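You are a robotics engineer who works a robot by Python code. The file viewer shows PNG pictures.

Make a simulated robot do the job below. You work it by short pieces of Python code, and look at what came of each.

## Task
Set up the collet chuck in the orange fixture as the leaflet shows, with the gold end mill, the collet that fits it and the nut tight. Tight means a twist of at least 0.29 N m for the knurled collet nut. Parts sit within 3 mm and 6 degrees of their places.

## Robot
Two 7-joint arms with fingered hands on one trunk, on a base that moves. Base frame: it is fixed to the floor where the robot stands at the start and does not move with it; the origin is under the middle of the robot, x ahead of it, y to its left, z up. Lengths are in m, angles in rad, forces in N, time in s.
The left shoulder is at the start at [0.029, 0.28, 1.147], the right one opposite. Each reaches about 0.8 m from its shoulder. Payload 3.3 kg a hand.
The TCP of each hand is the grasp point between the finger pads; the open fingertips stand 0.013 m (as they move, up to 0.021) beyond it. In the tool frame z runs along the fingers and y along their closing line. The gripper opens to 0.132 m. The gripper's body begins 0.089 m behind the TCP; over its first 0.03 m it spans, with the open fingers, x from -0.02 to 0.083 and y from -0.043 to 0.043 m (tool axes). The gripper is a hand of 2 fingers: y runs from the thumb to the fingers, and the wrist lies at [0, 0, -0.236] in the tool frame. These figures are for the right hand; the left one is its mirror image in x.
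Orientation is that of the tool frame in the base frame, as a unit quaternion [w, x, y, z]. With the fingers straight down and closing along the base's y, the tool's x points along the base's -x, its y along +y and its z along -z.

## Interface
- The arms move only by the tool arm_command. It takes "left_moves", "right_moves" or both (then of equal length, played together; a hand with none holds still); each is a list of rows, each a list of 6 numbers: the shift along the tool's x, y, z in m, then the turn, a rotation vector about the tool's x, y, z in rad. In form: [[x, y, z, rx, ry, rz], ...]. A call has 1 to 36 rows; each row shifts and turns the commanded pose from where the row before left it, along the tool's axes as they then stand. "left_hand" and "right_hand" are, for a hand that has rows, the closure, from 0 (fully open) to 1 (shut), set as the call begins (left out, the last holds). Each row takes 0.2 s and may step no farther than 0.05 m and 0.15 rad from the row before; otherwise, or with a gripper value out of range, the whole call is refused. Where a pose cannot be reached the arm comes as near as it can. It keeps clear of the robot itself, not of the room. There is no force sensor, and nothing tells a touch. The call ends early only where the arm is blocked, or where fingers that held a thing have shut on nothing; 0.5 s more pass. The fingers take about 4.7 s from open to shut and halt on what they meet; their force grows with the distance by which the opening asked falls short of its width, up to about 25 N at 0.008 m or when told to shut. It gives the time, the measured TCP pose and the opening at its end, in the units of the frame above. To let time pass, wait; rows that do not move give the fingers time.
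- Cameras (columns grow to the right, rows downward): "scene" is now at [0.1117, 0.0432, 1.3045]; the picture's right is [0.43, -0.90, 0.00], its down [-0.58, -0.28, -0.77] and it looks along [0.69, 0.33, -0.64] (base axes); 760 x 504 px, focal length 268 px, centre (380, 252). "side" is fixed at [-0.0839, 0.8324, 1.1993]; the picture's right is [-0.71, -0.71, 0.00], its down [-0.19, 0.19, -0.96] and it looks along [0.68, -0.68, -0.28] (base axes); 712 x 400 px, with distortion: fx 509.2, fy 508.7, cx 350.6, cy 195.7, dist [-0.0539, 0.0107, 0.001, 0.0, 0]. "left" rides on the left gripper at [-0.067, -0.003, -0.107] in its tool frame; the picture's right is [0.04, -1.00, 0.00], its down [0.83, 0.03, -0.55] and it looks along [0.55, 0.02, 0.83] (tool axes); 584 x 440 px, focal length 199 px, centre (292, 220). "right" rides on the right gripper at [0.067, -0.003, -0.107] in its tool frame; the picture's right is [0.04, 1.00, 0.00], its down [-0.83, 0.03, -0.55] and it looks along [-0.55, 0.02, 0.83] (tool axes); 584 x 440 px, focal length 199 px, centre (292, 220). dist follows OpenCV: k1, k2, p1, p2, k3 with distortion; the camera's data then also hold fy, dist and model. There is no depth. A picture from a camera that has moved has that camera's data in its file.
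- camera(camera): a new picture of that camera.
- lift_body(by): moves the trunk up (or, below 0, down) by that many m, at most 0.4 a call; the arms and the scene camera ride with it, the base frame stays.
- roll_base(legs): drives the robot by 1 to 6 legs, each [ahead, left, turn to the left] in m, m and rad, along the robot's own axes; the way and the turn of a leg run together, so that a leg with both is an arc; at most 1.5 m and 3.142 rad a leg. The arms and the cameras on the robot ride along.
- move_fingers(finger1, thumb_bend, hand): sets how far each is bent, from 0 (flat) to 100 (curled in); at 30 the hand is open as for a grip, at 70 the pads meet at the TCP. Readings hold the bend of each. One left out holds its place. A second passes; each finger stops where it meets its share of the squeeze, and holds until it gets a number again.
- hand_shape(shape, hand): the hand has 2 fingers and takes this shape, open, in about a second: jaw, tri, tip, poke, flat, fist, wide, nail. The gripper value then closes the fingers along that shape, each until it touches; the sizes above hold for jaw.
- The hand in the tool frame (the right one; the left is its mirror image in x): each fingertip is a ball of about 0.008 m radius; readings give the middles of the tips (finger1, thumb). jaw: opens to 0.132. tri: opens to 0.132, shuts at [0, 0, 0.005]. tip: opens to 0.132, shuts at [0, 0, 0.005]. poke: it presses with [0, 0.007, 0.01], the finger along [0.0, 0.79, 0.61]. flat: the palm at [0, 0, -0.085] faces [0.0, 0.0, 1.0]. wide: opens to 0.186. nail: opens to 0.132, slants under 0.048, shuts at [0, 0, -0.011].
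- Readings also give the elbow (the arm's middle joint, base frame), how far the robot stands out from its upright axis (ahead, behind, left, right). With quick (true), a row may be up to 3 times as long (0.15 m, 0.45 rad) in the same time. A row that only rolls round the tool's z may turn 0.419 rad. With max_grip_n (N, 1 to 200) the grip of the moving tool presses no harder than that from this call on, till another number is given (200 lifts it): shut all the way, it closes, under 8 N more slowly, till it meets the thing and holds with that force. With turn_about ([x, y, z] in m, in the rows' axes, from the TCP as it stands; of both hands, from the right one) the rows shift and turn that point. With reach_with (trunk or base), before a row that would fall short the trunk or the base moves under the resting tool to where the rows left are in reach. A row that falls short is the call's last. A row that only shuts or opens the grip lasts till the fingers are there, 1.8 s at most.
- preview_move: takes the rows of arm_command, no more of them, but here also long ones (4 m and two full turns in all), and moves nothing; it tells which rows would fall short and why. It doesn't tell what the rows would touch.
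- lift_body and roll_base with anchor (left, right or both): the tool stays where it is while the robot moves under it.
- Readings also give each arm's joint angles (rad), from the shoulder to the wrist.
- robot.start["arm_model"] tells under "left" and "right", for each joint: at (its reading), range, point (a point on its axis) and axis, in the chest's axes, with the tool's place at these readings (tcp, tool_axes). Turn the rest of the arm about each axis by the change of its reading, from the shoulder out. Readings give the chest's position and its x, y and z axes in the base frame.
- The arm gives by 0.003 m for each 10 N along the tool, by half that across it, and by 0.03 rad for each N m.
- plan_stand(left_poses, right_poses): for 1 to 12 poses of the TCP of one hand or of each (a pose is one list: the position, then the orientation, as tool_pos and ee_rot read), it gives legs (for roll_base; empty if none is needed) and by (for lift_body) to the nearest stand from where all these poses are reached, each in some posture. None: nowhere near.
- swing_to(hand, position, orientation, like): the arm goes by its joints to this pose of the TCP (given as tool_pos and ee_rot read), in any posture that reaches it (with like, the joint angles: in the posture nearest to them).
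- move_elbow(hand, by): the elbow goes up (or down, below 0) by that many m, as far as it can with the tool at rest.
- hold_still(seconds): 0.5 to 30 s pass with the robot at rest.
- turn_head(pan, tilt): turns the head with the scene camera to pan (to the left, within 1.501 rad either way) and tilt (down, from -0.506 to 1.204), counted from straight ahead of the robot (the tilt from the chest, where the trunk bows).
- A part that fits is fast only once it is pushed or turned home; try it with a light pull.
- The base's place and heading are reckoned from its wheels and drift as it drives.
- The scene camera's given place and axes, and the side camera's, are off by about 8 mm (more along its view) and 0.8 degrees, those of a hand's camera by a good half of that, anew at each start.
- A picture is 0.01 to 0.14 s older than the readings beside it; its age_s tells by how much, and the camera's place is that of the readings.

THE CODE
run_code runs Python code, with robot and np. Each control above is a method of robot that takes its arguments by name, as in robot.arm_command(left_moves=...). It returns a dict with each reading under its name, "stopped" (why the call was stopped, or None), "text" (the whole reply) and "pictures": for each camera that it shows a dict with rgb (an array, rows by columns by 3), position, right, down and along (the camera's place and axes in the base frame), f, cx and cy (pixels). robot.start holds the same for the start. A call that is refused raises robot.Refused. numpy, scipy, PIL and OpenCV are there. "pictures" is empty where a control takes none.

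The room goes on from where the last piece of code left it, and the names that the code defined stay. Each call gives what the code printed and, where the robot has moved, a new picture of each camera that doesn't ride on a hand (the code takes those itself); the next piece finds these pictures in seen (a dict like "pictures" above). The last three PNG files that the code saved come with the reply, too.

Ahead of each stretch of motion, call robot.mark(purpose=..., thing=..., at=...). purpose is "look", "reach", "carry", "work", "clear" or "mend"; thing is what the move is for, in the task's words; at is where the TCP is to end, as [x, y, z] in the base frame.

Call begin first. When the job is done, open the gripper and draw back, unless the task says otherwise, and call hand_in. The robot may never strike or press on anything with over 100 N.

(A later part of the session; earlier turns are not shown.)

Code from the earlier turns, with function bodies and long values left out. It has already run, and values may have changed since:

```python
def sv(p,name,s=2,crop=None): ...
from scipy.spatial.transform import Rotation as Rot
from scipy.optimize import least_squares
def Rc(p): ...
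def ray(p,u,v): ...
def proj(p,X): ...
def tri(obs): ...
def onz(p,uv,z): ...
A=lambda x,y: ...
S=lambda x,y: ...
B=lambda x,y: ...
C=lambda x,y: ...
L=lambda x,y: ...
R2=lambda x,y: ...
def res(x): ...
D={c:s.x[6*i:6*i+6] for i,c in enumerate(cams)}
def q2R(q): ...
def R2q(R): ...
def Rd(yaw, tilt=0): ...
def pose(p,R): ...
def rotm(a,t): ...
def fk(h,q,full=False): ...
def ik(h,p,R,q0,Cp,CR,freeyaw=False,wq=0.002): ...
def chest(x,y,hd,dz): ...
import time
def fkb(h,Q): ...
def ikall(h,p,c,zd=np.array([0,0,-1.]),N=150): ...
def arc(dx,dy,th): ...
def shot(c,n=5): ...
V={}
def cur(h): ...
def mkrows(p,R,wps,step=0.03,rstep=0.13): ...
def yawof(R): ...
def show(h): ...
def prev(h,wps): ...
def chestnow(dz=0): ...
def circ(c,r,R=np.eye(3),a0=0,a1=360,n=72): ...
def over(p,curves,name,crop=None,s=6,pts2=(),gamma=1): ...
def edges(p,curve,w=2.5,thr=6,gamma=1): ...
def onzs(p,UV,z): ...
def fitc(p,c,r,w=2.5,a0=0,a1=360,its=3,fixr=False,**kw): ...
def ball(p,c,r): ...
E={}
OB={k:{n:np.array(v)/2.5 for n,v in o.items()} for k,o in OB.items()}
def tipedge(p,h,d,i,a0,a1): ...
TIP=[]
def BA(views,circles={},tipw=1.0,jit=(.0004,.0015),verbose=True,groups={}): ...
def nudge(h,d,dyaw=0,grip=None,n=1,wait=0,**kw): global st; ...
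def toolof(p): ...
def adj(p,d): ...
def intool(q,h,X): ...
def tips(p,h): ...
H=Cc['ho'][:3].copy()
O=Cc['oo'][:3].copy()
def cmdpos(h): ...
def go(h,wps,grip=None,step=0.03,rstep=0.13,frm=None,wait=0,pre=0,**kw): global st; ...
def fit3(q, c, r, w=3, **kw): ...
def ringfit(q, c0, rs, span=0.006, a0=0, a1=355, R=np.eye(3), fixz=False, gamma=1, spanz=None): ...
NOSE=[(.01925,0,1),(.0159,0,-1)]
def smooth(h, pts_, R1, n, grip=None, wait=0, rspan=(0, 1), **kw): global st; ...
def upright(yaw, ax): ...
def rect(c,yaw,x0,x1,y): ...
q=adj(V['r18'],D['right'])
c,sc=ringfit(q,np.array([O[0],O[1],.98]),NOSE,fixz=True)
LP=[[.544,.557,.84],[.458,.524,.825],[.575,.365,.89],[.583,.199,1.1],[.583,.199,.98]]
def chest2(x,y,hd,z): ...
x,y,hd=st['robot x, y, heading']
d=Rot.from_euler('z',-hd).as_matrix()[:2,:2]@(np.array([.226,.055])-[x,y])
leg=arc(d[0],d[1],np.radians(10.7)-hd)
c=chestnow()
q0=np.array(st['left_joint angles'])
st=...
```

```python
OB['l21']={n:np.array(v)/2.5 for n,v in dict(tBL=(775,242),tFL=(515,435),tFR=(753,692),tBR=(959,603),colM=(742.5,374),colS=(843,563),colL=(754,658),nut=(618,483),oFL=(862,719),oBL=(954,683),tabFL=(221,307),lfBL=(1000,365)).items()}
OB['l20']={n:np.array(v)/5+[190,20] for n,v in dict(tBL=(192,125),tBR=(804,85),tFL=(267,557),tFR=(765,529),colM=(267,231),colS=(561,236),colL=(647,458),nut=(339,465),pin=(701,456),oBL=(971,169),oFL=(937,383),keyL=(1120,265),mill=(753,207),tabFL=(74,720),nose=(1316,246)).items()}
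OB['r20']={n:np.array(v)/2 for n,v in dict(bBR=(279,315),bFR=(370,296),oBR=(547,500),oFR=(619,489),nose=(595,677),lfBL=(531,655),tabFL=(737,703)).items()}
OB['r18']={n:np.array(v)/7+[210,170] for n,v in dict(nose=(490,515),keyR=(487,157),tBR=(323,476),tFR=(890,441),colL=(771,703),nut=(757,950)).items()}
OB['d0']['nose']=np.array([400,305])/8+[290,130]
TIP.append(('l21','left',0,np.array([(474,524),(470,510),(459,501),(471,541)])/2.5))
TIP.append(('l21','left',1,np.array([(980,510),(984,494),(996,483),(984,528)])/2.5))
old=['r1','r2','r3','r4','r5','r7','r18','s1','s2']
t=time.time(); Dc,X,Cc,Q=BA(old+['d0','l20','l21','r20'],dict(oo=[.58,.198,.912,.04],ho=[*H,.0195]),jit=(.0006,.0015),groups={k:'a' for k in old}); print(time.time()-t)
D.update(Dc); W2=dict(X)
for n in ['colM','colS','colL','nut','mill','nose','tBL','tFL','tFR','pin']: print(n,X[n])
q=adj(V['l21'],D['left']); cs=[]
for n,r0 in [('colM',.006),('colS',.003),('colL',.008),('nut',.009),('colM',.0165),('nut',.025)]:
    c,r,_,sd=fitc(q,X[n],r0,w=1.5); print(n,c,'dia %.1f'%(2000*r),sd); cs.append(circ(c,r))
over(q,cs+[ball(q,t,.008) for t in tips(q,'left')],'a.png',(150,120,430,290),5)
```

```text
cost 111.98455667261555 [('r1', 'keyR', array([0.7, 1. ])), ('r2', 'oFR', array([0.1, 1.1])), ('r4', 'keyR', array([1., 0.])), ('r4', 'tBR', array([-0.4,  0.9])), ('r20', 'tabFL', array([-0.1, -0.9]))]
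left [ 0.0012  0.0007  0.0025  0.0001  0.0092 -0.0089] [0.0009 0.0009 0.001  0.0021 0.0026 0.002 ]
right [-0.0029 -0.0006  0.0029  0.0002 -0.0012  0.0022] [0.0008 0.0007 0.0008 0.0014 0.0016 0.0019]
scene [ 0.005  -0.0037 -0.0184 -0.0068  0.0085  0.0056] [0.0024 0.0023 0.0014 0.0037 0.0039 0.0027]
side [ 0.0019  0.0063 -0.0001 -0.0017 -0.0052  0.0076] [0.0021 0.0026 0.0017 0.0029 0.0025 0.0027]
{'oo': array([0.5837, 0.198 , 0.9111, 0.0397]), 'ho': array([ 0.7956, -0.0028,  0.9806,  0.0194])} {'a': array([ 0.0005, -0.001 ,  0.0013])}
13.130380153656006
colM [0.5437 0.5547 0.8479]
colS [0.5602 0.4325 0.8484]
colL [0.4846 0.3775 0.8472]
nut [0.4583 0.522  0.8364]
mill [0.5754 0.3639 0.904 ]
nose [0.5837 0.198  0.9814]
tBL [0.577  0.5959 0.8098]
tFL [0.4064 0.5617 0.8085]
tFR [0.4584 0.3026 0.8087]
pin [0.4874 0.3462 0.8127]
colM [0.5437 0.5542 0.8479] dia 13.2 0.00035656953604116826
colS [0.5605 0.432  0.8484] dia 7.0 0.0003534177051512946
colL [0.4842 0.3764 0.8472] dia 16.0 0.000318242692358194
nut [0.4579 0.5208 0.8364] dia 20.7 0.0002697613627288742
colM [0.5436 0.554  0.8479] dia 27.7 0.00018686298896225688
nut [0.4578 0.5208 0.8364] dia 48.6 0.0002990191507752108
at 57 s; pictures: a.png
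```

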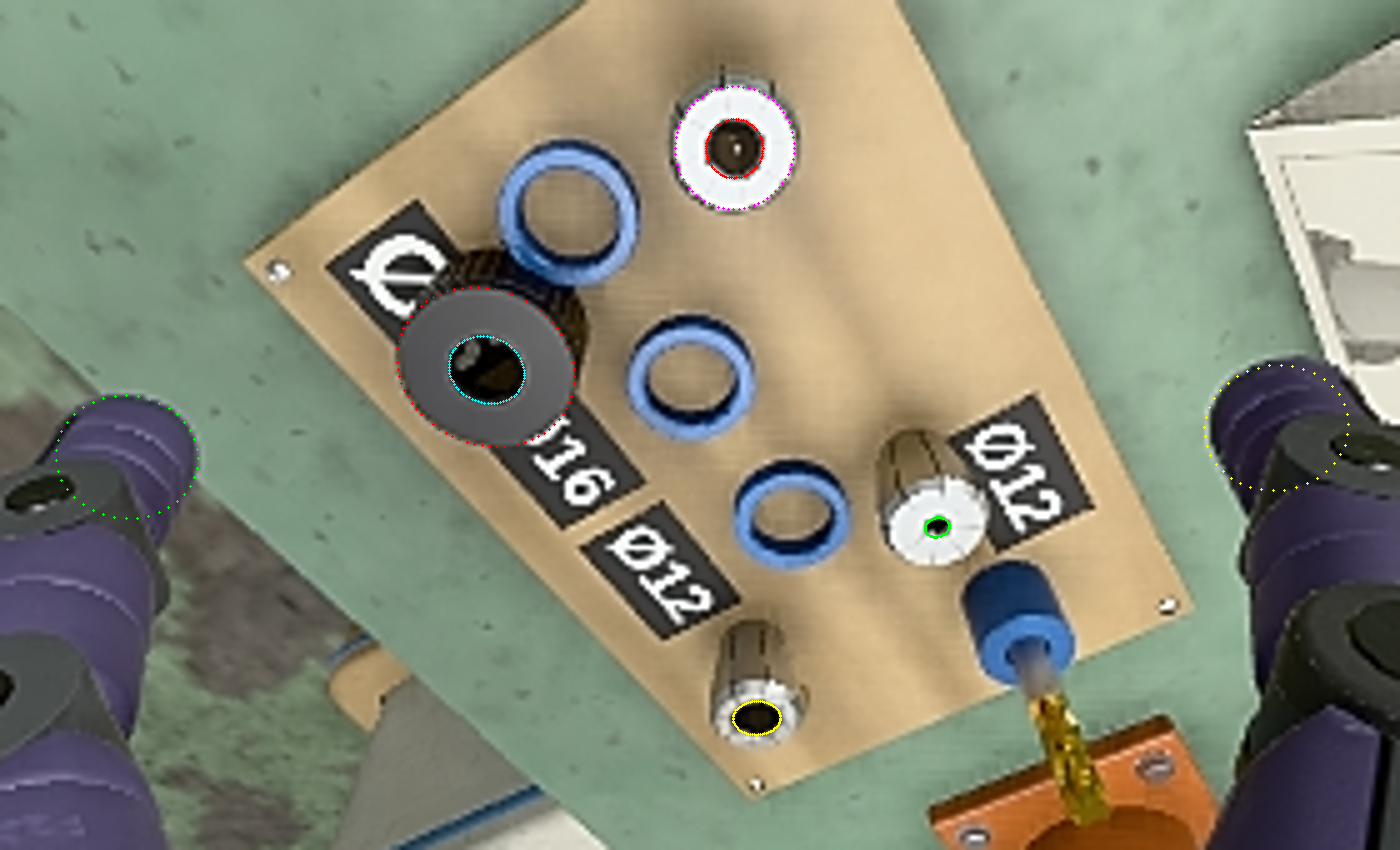

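```python
Cm=W2['colM'].copy()
robot.mark(purpose='reach',thing='collet that fits the end mill',at=[Cm[0],Cm[1],.845])
smooth('left',[[Cm[0],Cm[1],.875]],Rd(112),12,grip=0.55,wait=2)
V['l22']=shot('left'); q=adj(V['l22'],D['left']); c,r,E['l22','cb'],sd=fitc(q,Cm,.0066,w=3); c2,r2,E['l22','ct'],sd2=fitc(q,c,.0138,w=1.5); print(c,r,sd,c2,r2,sd2,intool(q,'left',c))
over(q,[circ(c,r),circ(c2,r2)]+[ball(q,t,.008) for t in tips(q,'left')],'a.png',(180,100,420,300),6)
V['d22']=shot('side'); sv(V['d22'],'b.png',10,(135,265,255,360))
for k,uvs in [('r4',np.array([(647,475),(810,470),(730,550),(670,527),(790,522)])/6+[180,90]),('r8',np.array([(497,527),(668,520),(582,599),(525,577),(640,575)])/6+[200,100])]:
    q=adj(V[k],D['right']); c,_=ringfit(q,H,NOSE,fixz=True)
    s=least_squares(lambda x:np.linalg.norm(onzs(q,uvs,x[0])[:,:2]-c[:2],axis=1)-x[1],[.95,.012]); print('bore floor depth, r',H[2]-s.x[0],s.x[1],s.fun)
```

```text
left t 59.9 p [0.5458 0.5545 0.8738] yaw 112.0 z [ 0.0067  0.0027 -1.    ] w 0.0583 q [1.304, 0.784, -1.955, 1.143, -0.96, 0.044, -0.948] tips [[-0.0007, 0.0369, 0.0046], [-0.0007, -0.0381, 0.0046]] bend [52.0, 52.0] chest [0.2277, 0.055, 1.363] STOP None
  >> left joints allow a turn about the tool's z of: [2.269, -4.538]
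Traceback (most recent call last):
  File "code34", line 5, in <module>
    V['l22']=shot('left'); q=adj(V['l22'],D['left']); c,r,E['l22','cb'],sd=fitc(q,Cm,.0066,w=3); c2,r2,E['l22','ct'],sd2=fitc(q,c,.0138,w=1.5); print(c,r,sd,c2,r2,sd2,intool(q,'left',c))
                                                                           ~~~~^^^^^^^^^^^^^^^^
  File "code14", line 34, in fitc
    E=edges(p,circ(c,r,a0=a0,a1=a1),w if it==0 else min(w,1.5),**kw); X=onzs(p,E,c[2])
                                                                        ~~~~^^^^^^^^^^
  File "code14", line 29, in onzs
    d=np.c_[(UV[:,0]-p['cx'])/p['f'],(UV[:,1]-p['cy'])/p['f'],np.ones(len(UV))]@Rc(p).T
             ~~^^^^^
IndexError: index 0 is out of bounds for axis 1 with size 0
at 60 s; pictures: scene, side
```

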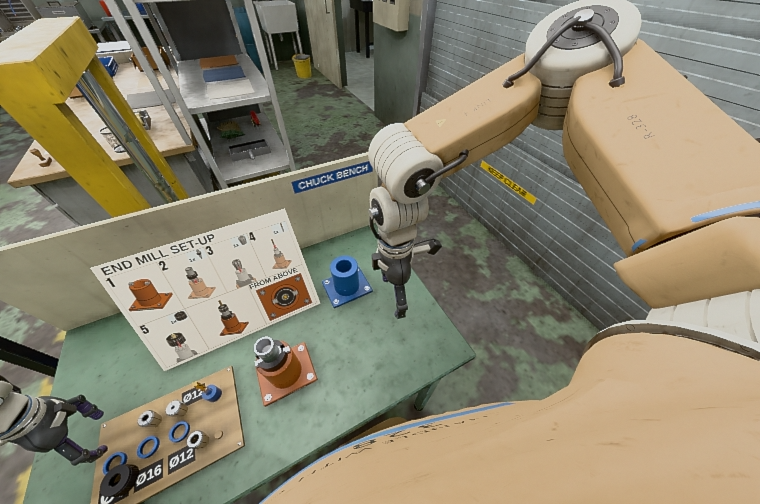

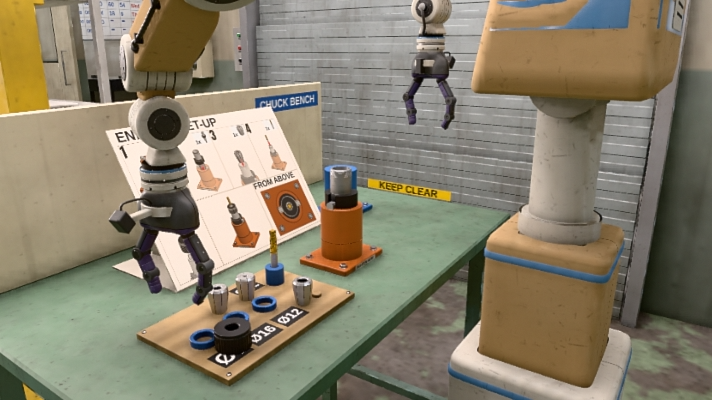

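```python
V['l22']=shot('left'); V['d22']=shot('side'); V['s22']=shot('scene'); sv(V['l22'],'a.png',2.5); sv(V['d22'],'b.png',8,(135,225,325,365)); sv(V['s22'],'c.png',7,(70,360,250,504))
```

```text
at 60 s; pictures: a.png, b.png, c.png
```

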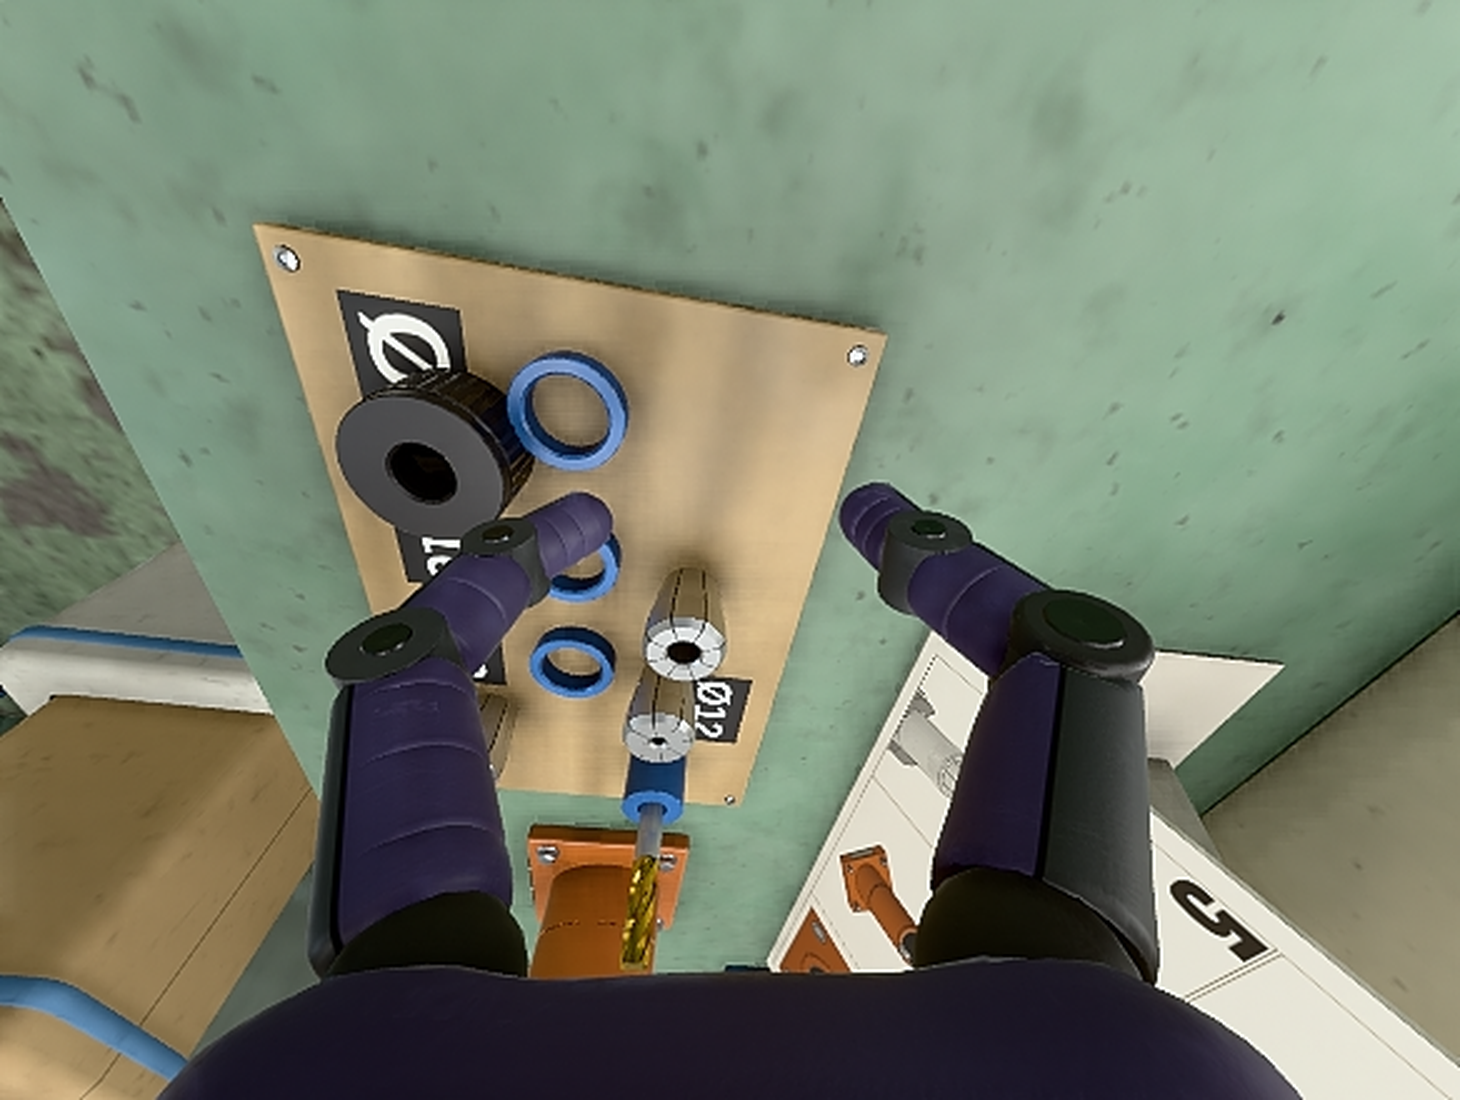

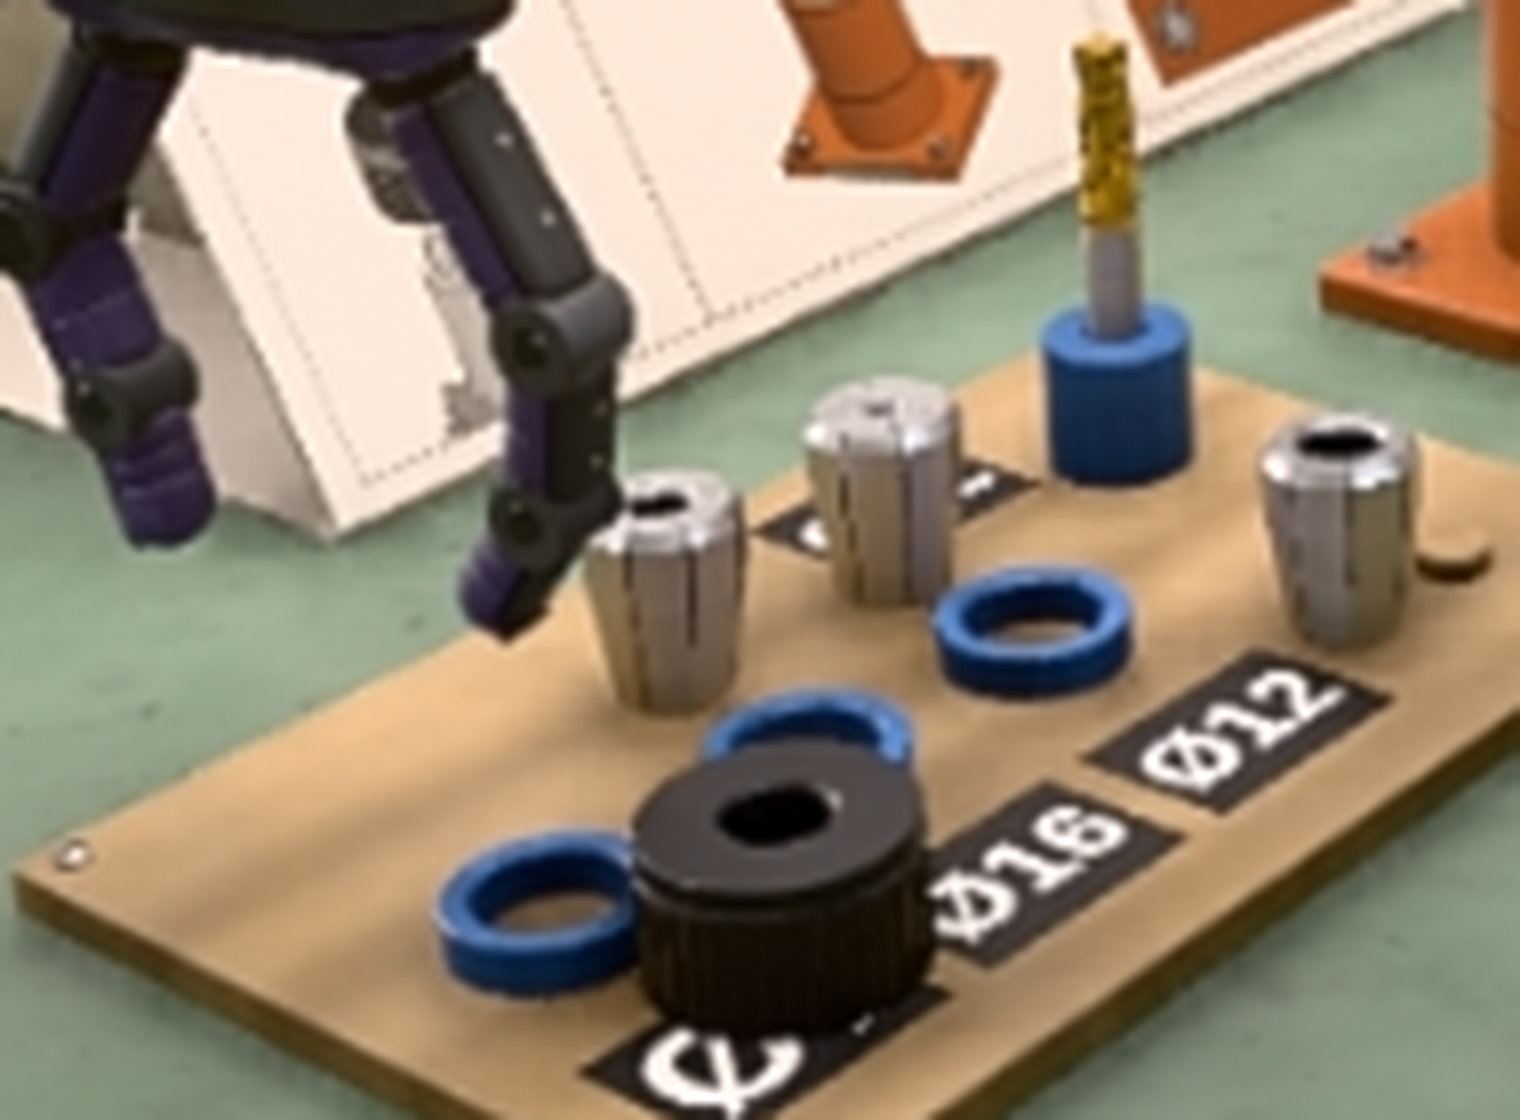

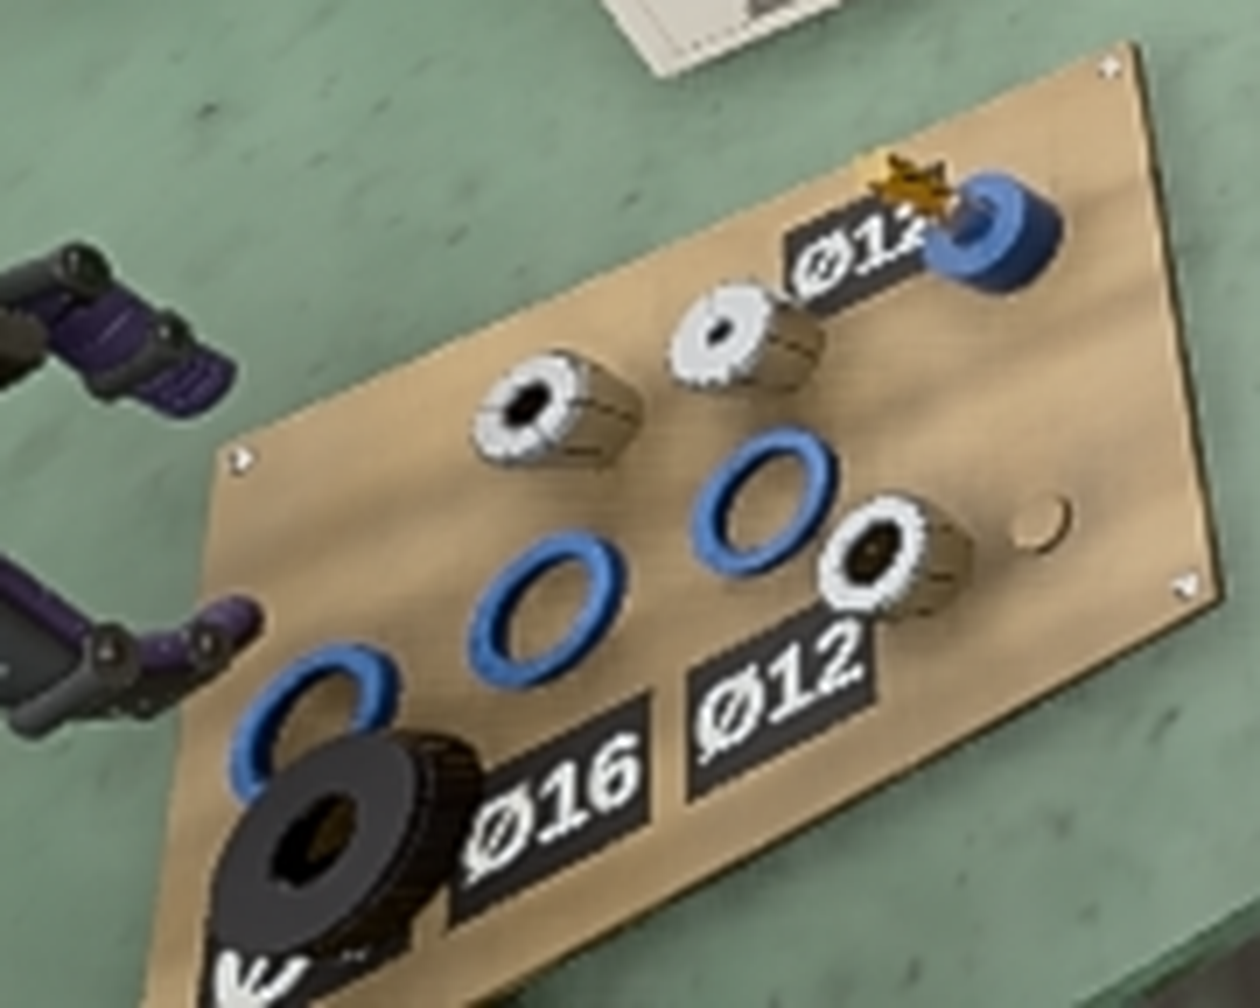

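```python
OB['l22']={n:np.array(v)/2.5 for n,v in dict(tBL=(857,355),tFL=(287,258),tBR=(730,800),colM2=(684,652),colS=(658,741),nut=(422,473),oFL=(547,853),oBL=(667,861)).items()}
TIP.append(('l22','left',0,np.array([(612,522),(608,505),(597,495),(608,536)])/2.5))
TIP.append(('l22','left',1,np.array([(839,514),(843,498),(855,488),(844,531)])/2.5))
Dc,X,Cc,Q=BA(old+['d0','l20','l21','l22','r20'],dict(oo=[.58,.198,.912,.04],ho=[*H,.0195]),jit=(.0006,.0015),groups={k:'a' for k in old})
D.update(Dc); W2=dict(X)
for n in ['colM','colS','colL','nut','mill','nose']: print(n,X[n])
zc=np.mean([X[n][2] for n in ['colM','colS','colL']])
q=adj(V['l22'],D['left']); Cm=onz(q,OB['l22']['colM2'],zc); c,r,_,sd=fitc(q,Cm,.0065,w=1.5); print(Cm,c,r,sd); Cm=c
for k,uvs in [('r4',np.array([(647,475),(810,470),(730,550),(670,527),(790,522)])/6+[180,90]),('r8',np.array([(497,527),(668,520),(582,599),(525,577),(640,575)])/6+[200,100])]:
    qq=adj(V[k],D['right']); c,_=ringfit(qq,H,NOSE,fixz=True)
    s=least_squares(lambda x:np.linalg.norm(onzs(qq,uvs,x[0])[:,:2]-c[:2],axis=1)-x[1],[.95,.012]); print('bore floor depth, r',H[2]-s.x[0],s.x[1],s.fun)
robot.mark(purpose='reach',thing='collet that fits the end mill',at=[Cm[0],Cm[1],zc-.002])
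smooth('left',[[Cm[0]-.002,Cm[1]+.012,.872],[Cm[0],Cm[1],zc+.008]],Rd(112),7,wait=3)
V['l23']=shot('left'); q=adj(V['l23'],D['left']); COL=[(.0065,0,-1),(.0139,0,0)]; c,sc=ringfit(q,Cm,COL,fixz=True); print(c,sc,intool(q,'left',c))
c,r,_,sd=fitc(q,c,.0065,w=1.5); c2,r2,_,sd2=fitc(q,c,.0139,w=1.5); print(c,r,sd,c2,r2,sd2)
over(q,[circ(c,r),circ(c2,r2)]+[ball(q,t,.008) for t in tips(q,'left')],'a.png',(200,140,390,280),7)
```

```text
cost 126.37435649463157 [('r1', 'keyR', array([0.7, 1. ])), ('r1', 'bFL', array([-1.1,  0.1])), ('r2', 'oFR', array([0.1, 1.1])), ('r4', 'keyR', array([1., 0.])), ('r4', 'tBR', array([-0.4,  1.1])), ('s2', 'bFL', array([-2. ,  0.5])), ('d0', 'oBL', array([0.2, 0.8])), ('r20', 'tabFL', array([-0.1, -0.9]))]
left [ 0.0011  0.0008  0.0022 -0.0017  0.0093 -0.0094] [0.0007 0.0007 0.0008 0.0018 0.0024 0.0018]
right [-0.003  -0.0005  0.0028  0.0001 -0.0009  0.002 ] [0.0008 0.0006 0.0008 0.0014 0.0016 0.0019]
scene [ 0.0051 -0.0039 -0.0181 -0.0071  0.0082  0.0049] [0.0024 0.0024 0.0014 0.0038 0.0039 0.0026]
side [ 0.0031  0.0056  0.0003 -0.002  -0.006   0.007 ] [0.002  0.0025 0.0016 0.0028 0.0025 0.0026]
{'oo': array([0.5835, 0.1976, 0.9115, 0.0396]), 'ho': array([ 0.7956, -0.0028,  0.9807,  0.0194])} {'a': array([ 0.0003, -0.0013,  0.0022])}
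colM [0.5431 0.5541 0.8483]
colS [0.5598 0.432  0.8486]
colL [0.4842 0.3769 0.8476]
nut [0.4578 0.5211 0.837 ]
mill [0.575  0.3635 0.9043]
nose [0.5836 0.1976 0.9818]
[0.5546 0.4859 0.8482] [0.5546 0.4855 0.8482] 0.0060002567275037845 0.00021594081238250566
bore floor depth, r 0.029613094642038762 0.012381373599177698 [-0.0001  0.0001 -0.     -0.0001  0.0001]
bore floor depth, r 0.028253522480647164 0.012028206148675802 [ 0.0002 -0.0001  0.0002 -0.     -0.0003]
left t 62.4 p [0.5565 0.4847 0.8552] yaw 112.0 z [-0.005  -0.0039 -1.    ] w 0.0583 q [1.251, 0.663, -1.911, 1.197, -0.979, -0.049, -0.798] tips [[-0.0007, 0.0369, 0.0046], [-0.0007, -0.0381, 0.0046]] bend [52.0, 52.0] chest [0.228, 0.0546, 1.363] STOP None
  >> left joints allow a turn about the tool's z of: [2.443, -6.283]
[0.5556 0.4861 0.8482] 12.36336085193453 [-0.0016 -0.001   0.0065]
[0.5555 0.4866 0.8482] 0.0063269046177889315 0.00014716734899253598 [0.5556 0.4856 0.8482] 0.013686103409862581 0.00011618463044253814
at 62 s; pictures: scene, side, a.png
```

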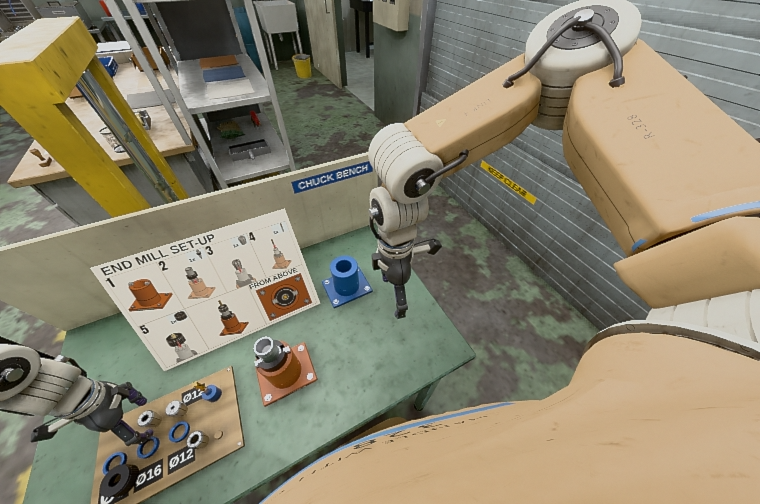

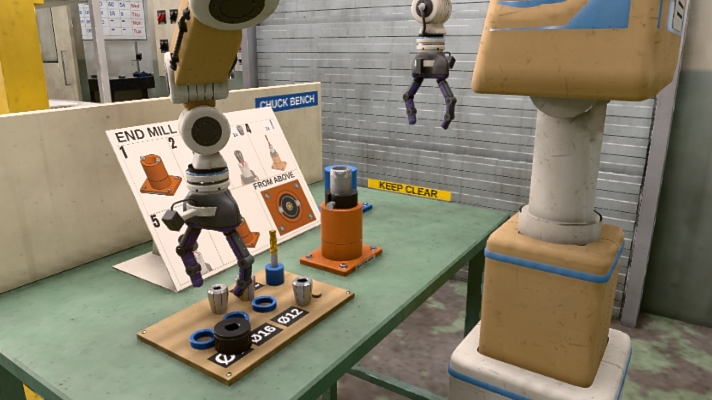

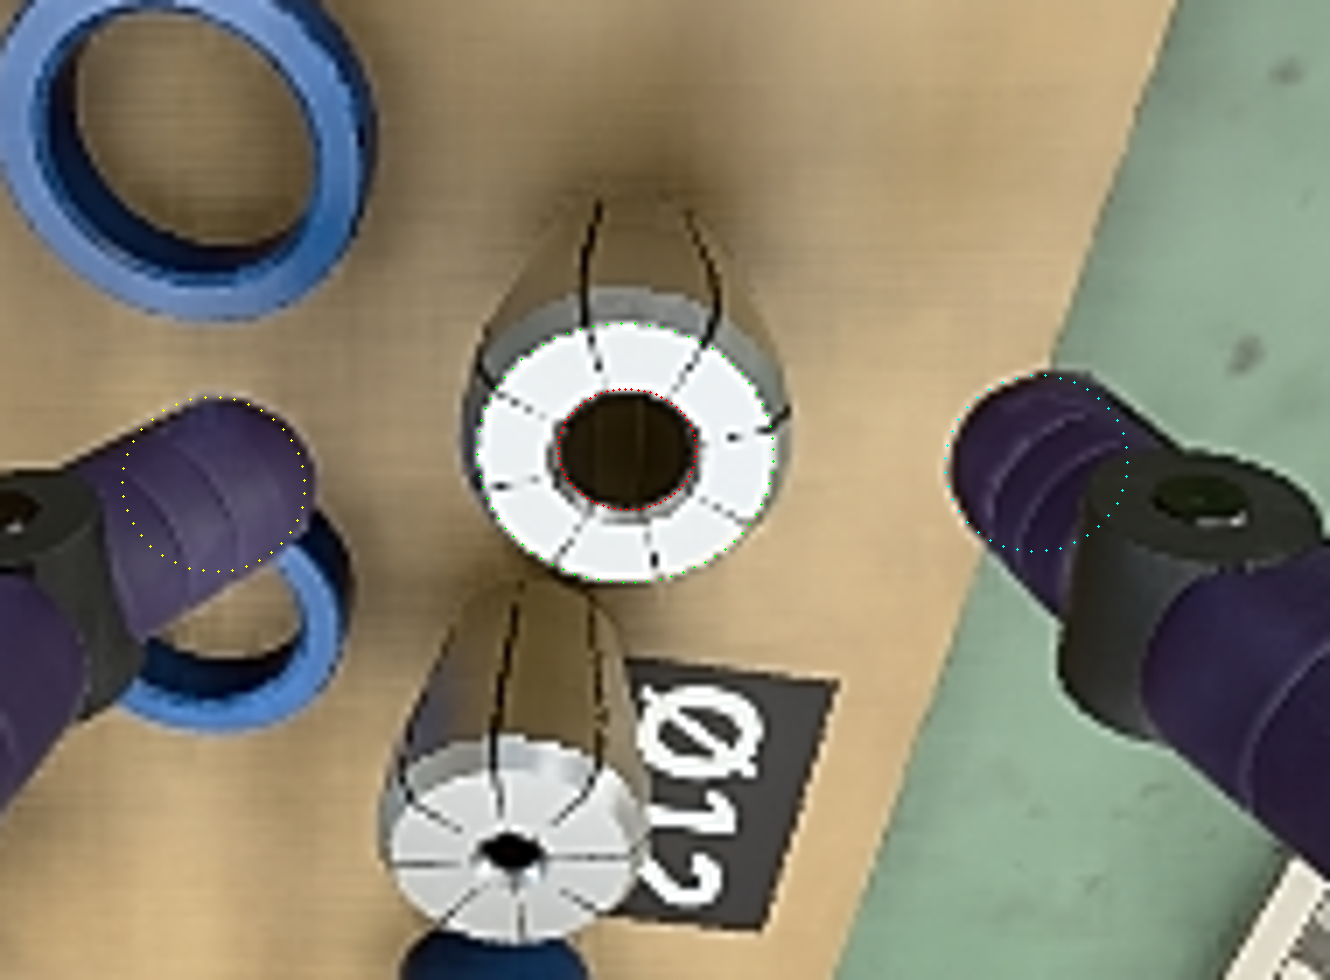

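```python
COL=[(.0137,0,1)]
def see(k,h,c0=None,rs=COL,tool=None,**kw):
    V[k]=shot(h,4 if h=='left' else 8); q=adj(V[k],D[h]); p,R=toolof(q)
    if c0 is None: c0=p+R@np.array(tool)
    c,sc=ringfit(q,np.array(c0,float),rs,**kw); e=intool(q,h,c); print(k,'c',c,'tool',e,'score %.1f'%sc,'tcp',p); return q,c,e
nudge('left',[-.0001,.0006,-.009],n=3,wait=2)
q,c,e=see('l24','left',Cm,fixz=True)
if abs(e[0]+.0002)<.0012 and abs(e[1]+.0005)<.002:
    nudge('left',[0,0,0],grip=1.0,wait=3,max_grip_n=7)
    q,c,e=see('l25','left',Cm)
over(q,[circ(c,.0137)]+[ball(q,t,.008) for t in tips(q,'left')],'a.png',(200,140,390,280),7); sv(shot('side'),'b.png',10,(160,240,280,335))
```

```text
left t 63.5 p [0.5558 0.4857 0.8455] yaw 112.0 z [-0.005  -0.0039 -1.    ] w 0.0583 q [1.23, 0.648, -1.918, 1.157, -0.956, -0.038, -0.817] tips [[-0.0007, 0.0369, 0.0046], [-0.0007, -0.0381, 0.0046]] bend [52.0, 52.0] chest [0.228, 0.0546, 1.363] STOP None
  >> left joints allow a turn about the tool's z of: [2.443, -6.283]
l24 c [0.5556 0.485  0.8482] tool [ 0.0014 -0.0002 -0.002 ] score 7.4 tcp [0.5548 0.4862 0.8461]
at 64 s; pictures: scene, side, a.png, b.png
```

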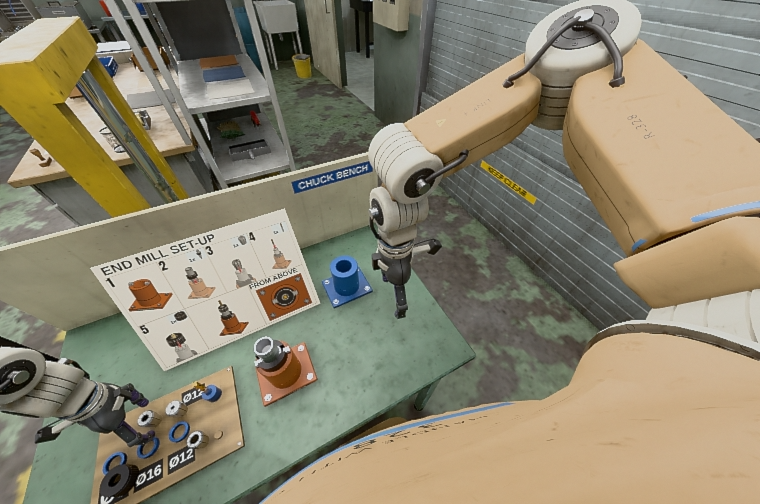

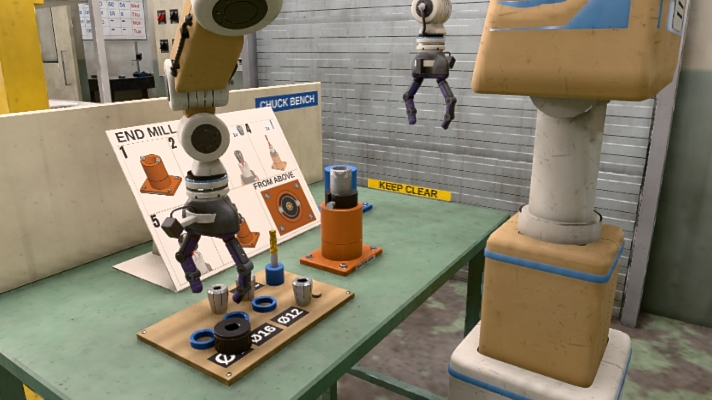

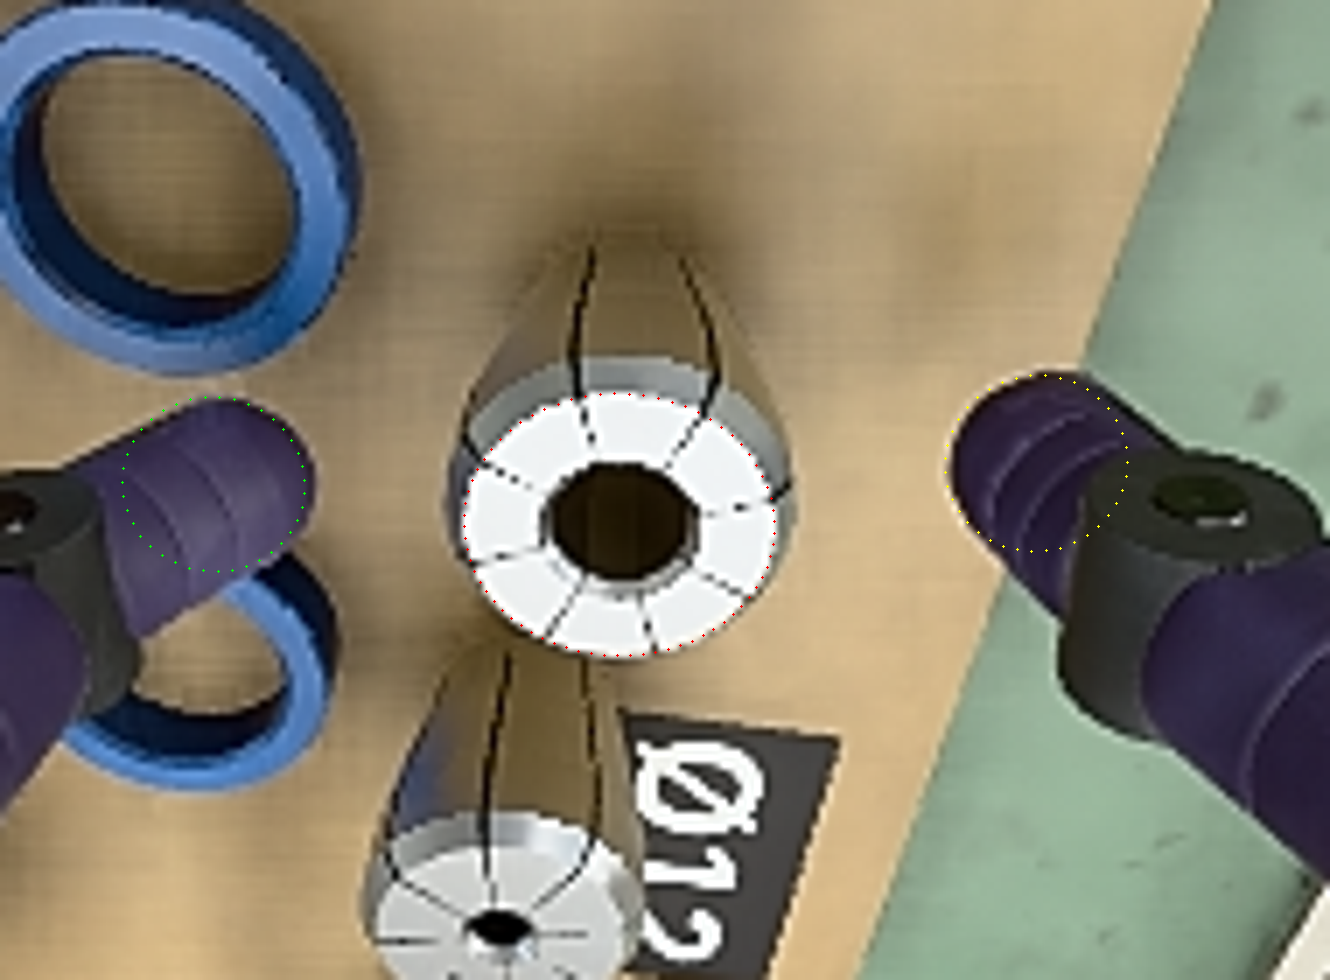

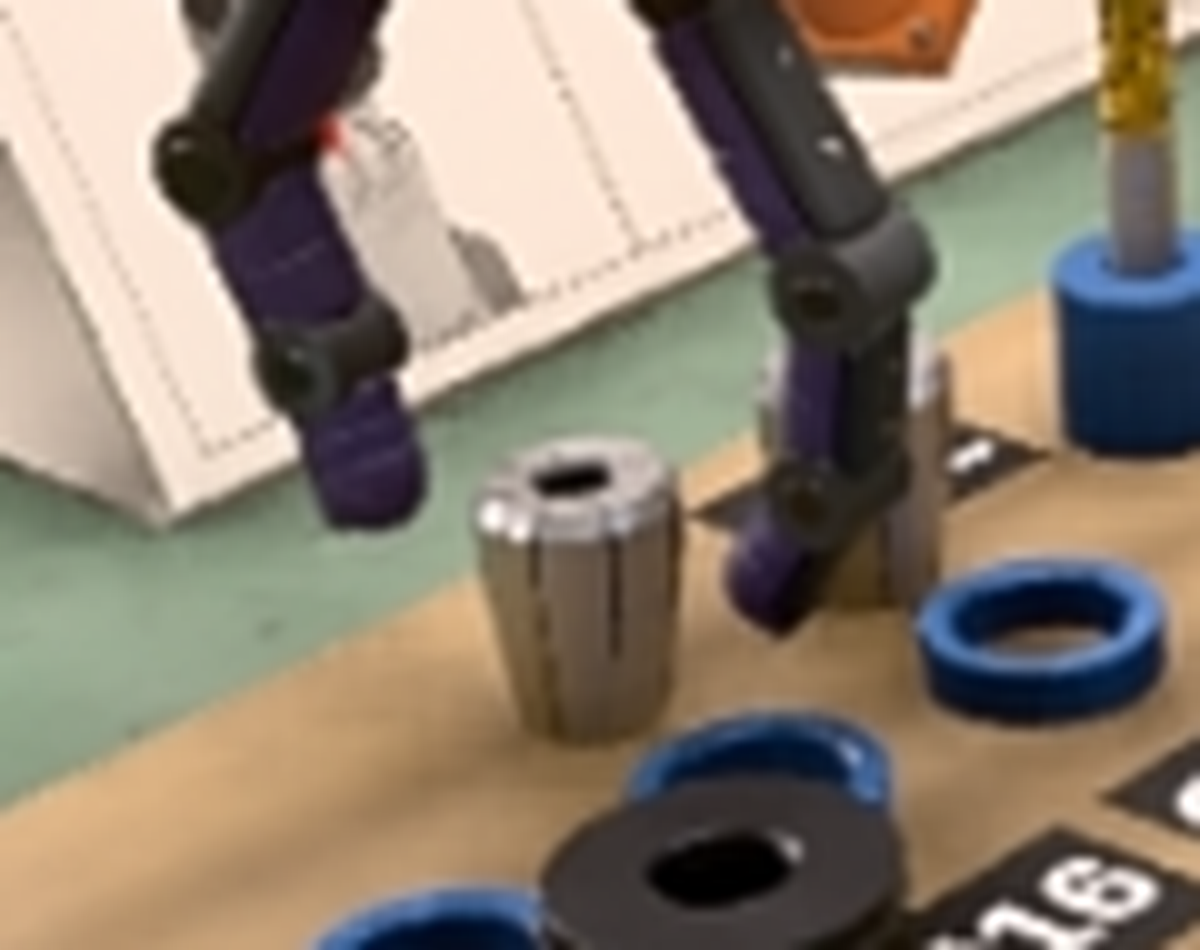

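```python
nudge('left',[.0003,-.0009,0],grip=1.0,wait=11,max_grip_n=7)
q,c,e=see('l25','left',Cm,fixz=True)
over(q,[circ(c,.0137)]+[ball(q,t,.008) for t in tips(q,'left')],'a.png',(200,140,390,280),7); sv(shot('side'),'b.png',10,(160,240,280,335))
```

```text
left t 67.5 p [0.5564 0.4859 0.8472] yaw 112.0 z [-0.005  -0.0039 -1.    ] w 0.0266 q [1.23, 0.646, -1.916, 1.155, -0.956, -0.038, -0.815] tips [[-0.0001, 0.0201, 0.0044], [-0.0001, -0.0217, 0.0045]] bend [63.0, 61.0] chest [0.228, 0.0546, 1.363] STOP None
  >> left joints allow a turn about the tool's z of: [2.443, -6.283]
l25 c [0.5564 0.4846 0.8482] tool [ 0.0002 -0.0016 -0.0019] score 7.9 tcp [0.5548 0.4842 0.8463]
at 68 s; pictures: scene, side, a.png, b.png
```

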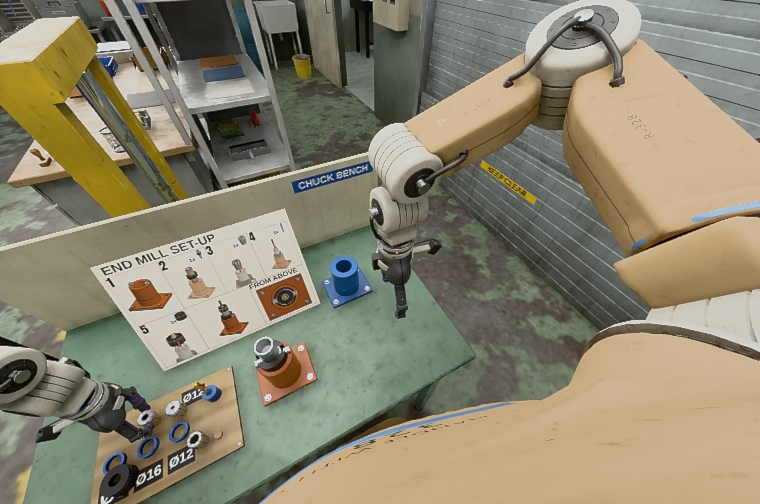

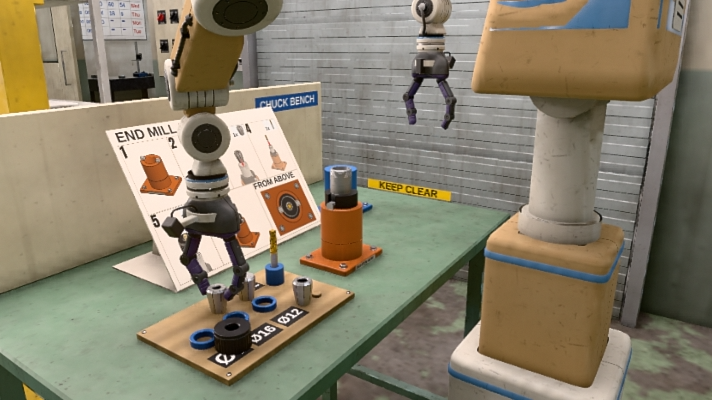

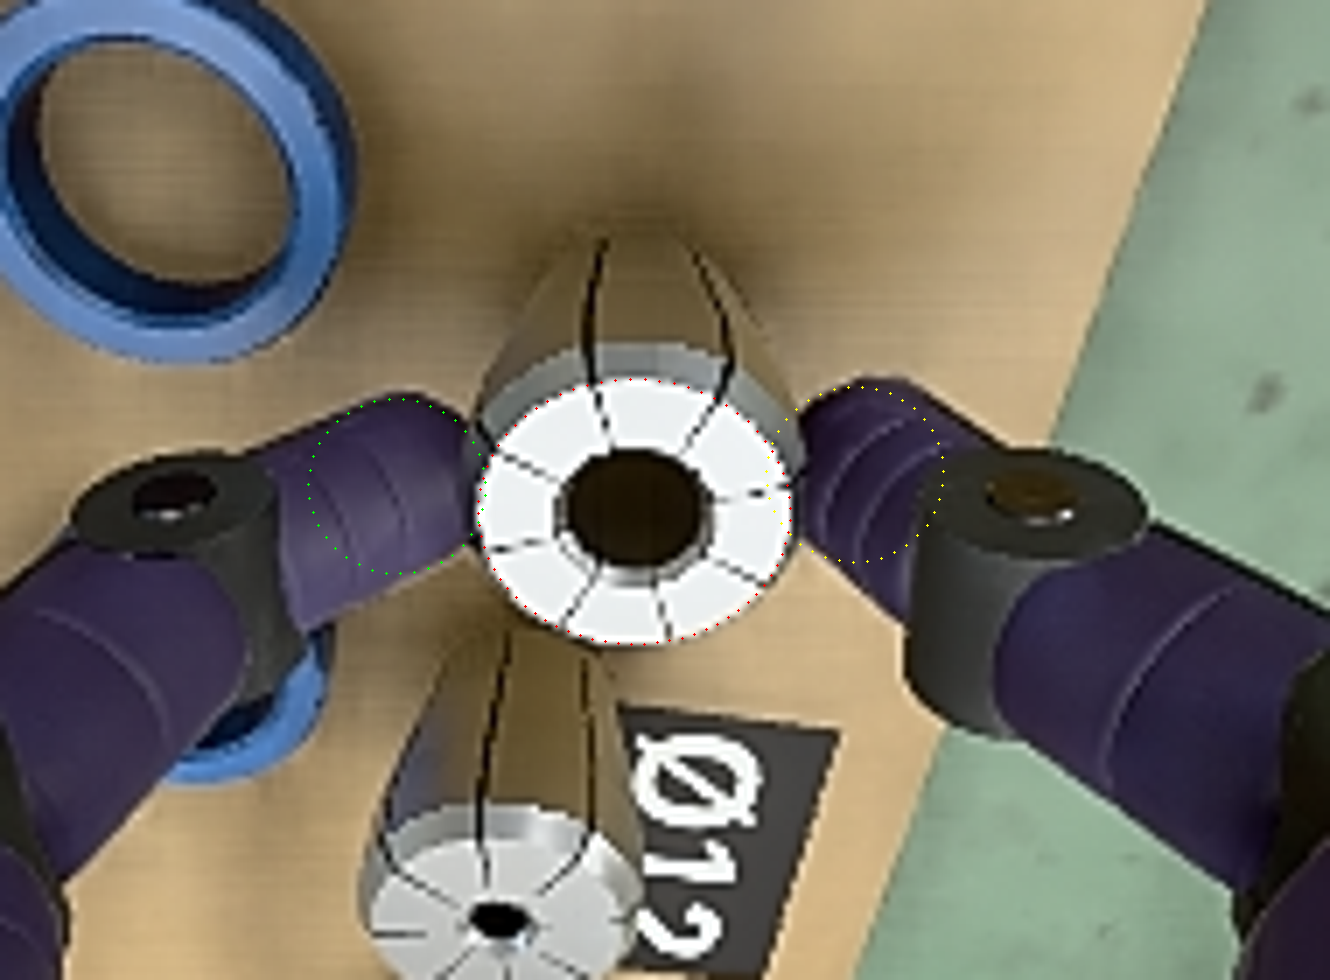

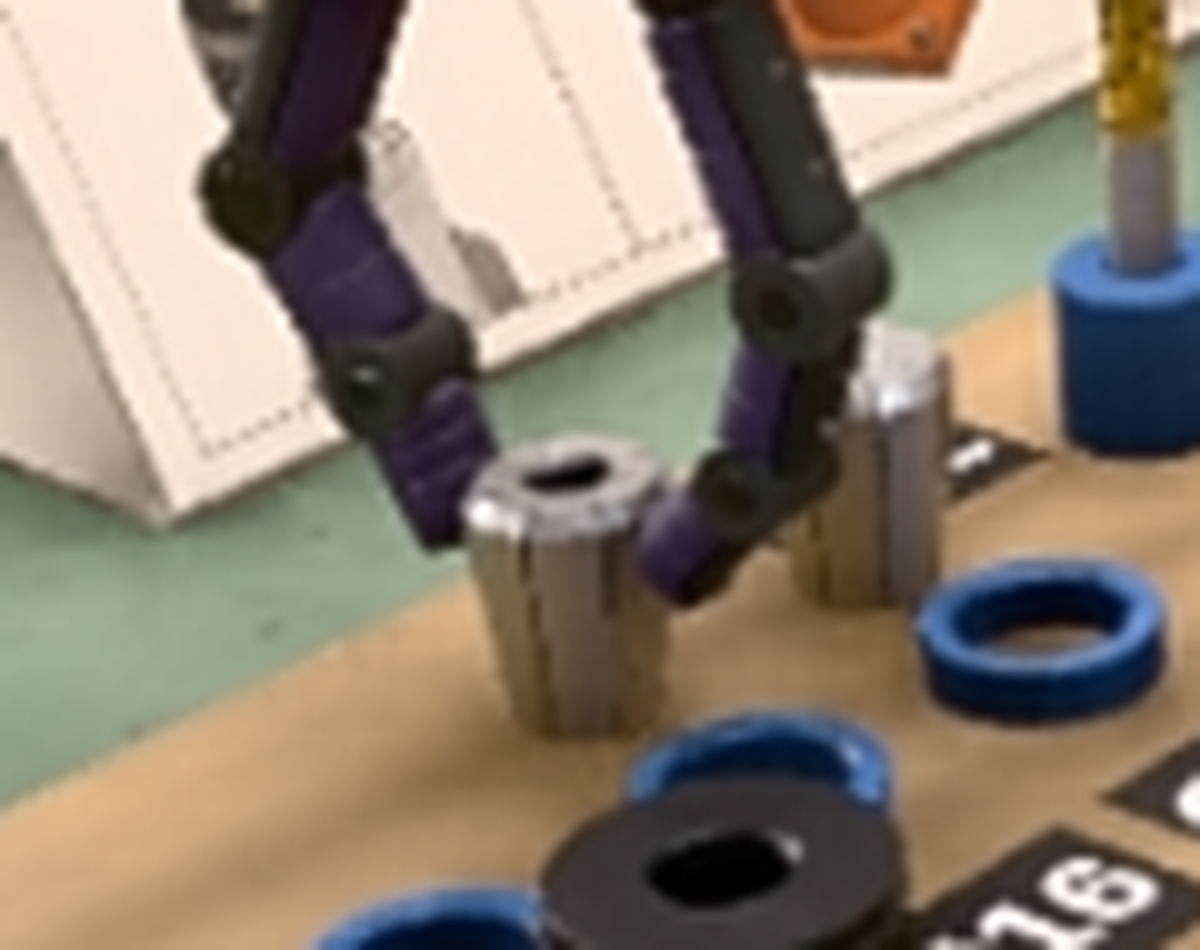

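```python
N=W2['nose'].copy()
robot.mark(purpose='carry',thing='collet that fits the end mill',at=[N[0],N[1],N[2]+.01])
nudge('left',[0,0,.016],n=3)
q,c,e2=see('l26','left',tool=e)
if np.linalg.norm(e2-e)<.003:
    smooth('left',[[.557,.478,.92],[.564,.40,1.0],[.578,.26,1.046],[N[0]-.001,N[1],1.033]],Rd(112),18,wait=2)
    q,c,e2=see('l27','left',tool=e)
    cn,sc=ringfit(q,N,[(.01925,0,1,10,215),(.0159,0,-1,10,215)],fixz=True); print(cn,sc)
V['r27']=shot('right',8)
over(q,[circ(c,.0137),circ(N,.01925)],'a.png',(200,110,390,280),7); sv(shot('side'),'b.png',10,(290,110,390,215)); sv(V['r27'],'c.png',7,(230,280,370,410))
```

```text
left t 68.6 p [0.5548 0.4863 0.8623] yaw 112.0 z [-0.0039 -0.0022 -1.    ] w 0.0266 q [1.264, 0.679, -1.904, 1.227, -0.995, -0.056, -0.791] tips [[-0.0001, 0.0201, 0.0044], [-0.0001, -0.0217, 0.0045]] bend [63.0, 61.0] chest [0.2282, 0.0547, 1.363] STOP None
  >> left joints allow a turn about the tool's z of: [2.443, -4.189]
l26 c [0.555  0.4854 0.8653] tool [-0.0002 -0.0017 -0.0024] score 8.0 tcp [0.5535 0.4846 0.8629]
left t 73.3 p [0.5834 0.1979 1.0319] yaw 112.0 z [ 0.0017 -0.0011 -1.    ] w 0.0267 q [1.756, 0.028, -1.963, 1.545, -1.187, 0.188, 0.155] tips [[0.0009, 0.0208, 0.0046], [0.0004, -0.0203, 0.0035]] bend [62.0, 61.0] chest [0.2288, 0.0531, 1.363] STOP None
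  >> left joints allow a turn about the tool's z of: [3.491, -2.967]
l27 c [0.5823 0.1981 1.0329] tool [ 0.0001 -0.0012 -0.0017] score 6.6 tcp [0.5811 0.1978 1.0312]
[0.5823 0.1974 0.9818] 8.095001055516382
at 73 s; pictures: scene, side, a.png, b.png, c.png
```

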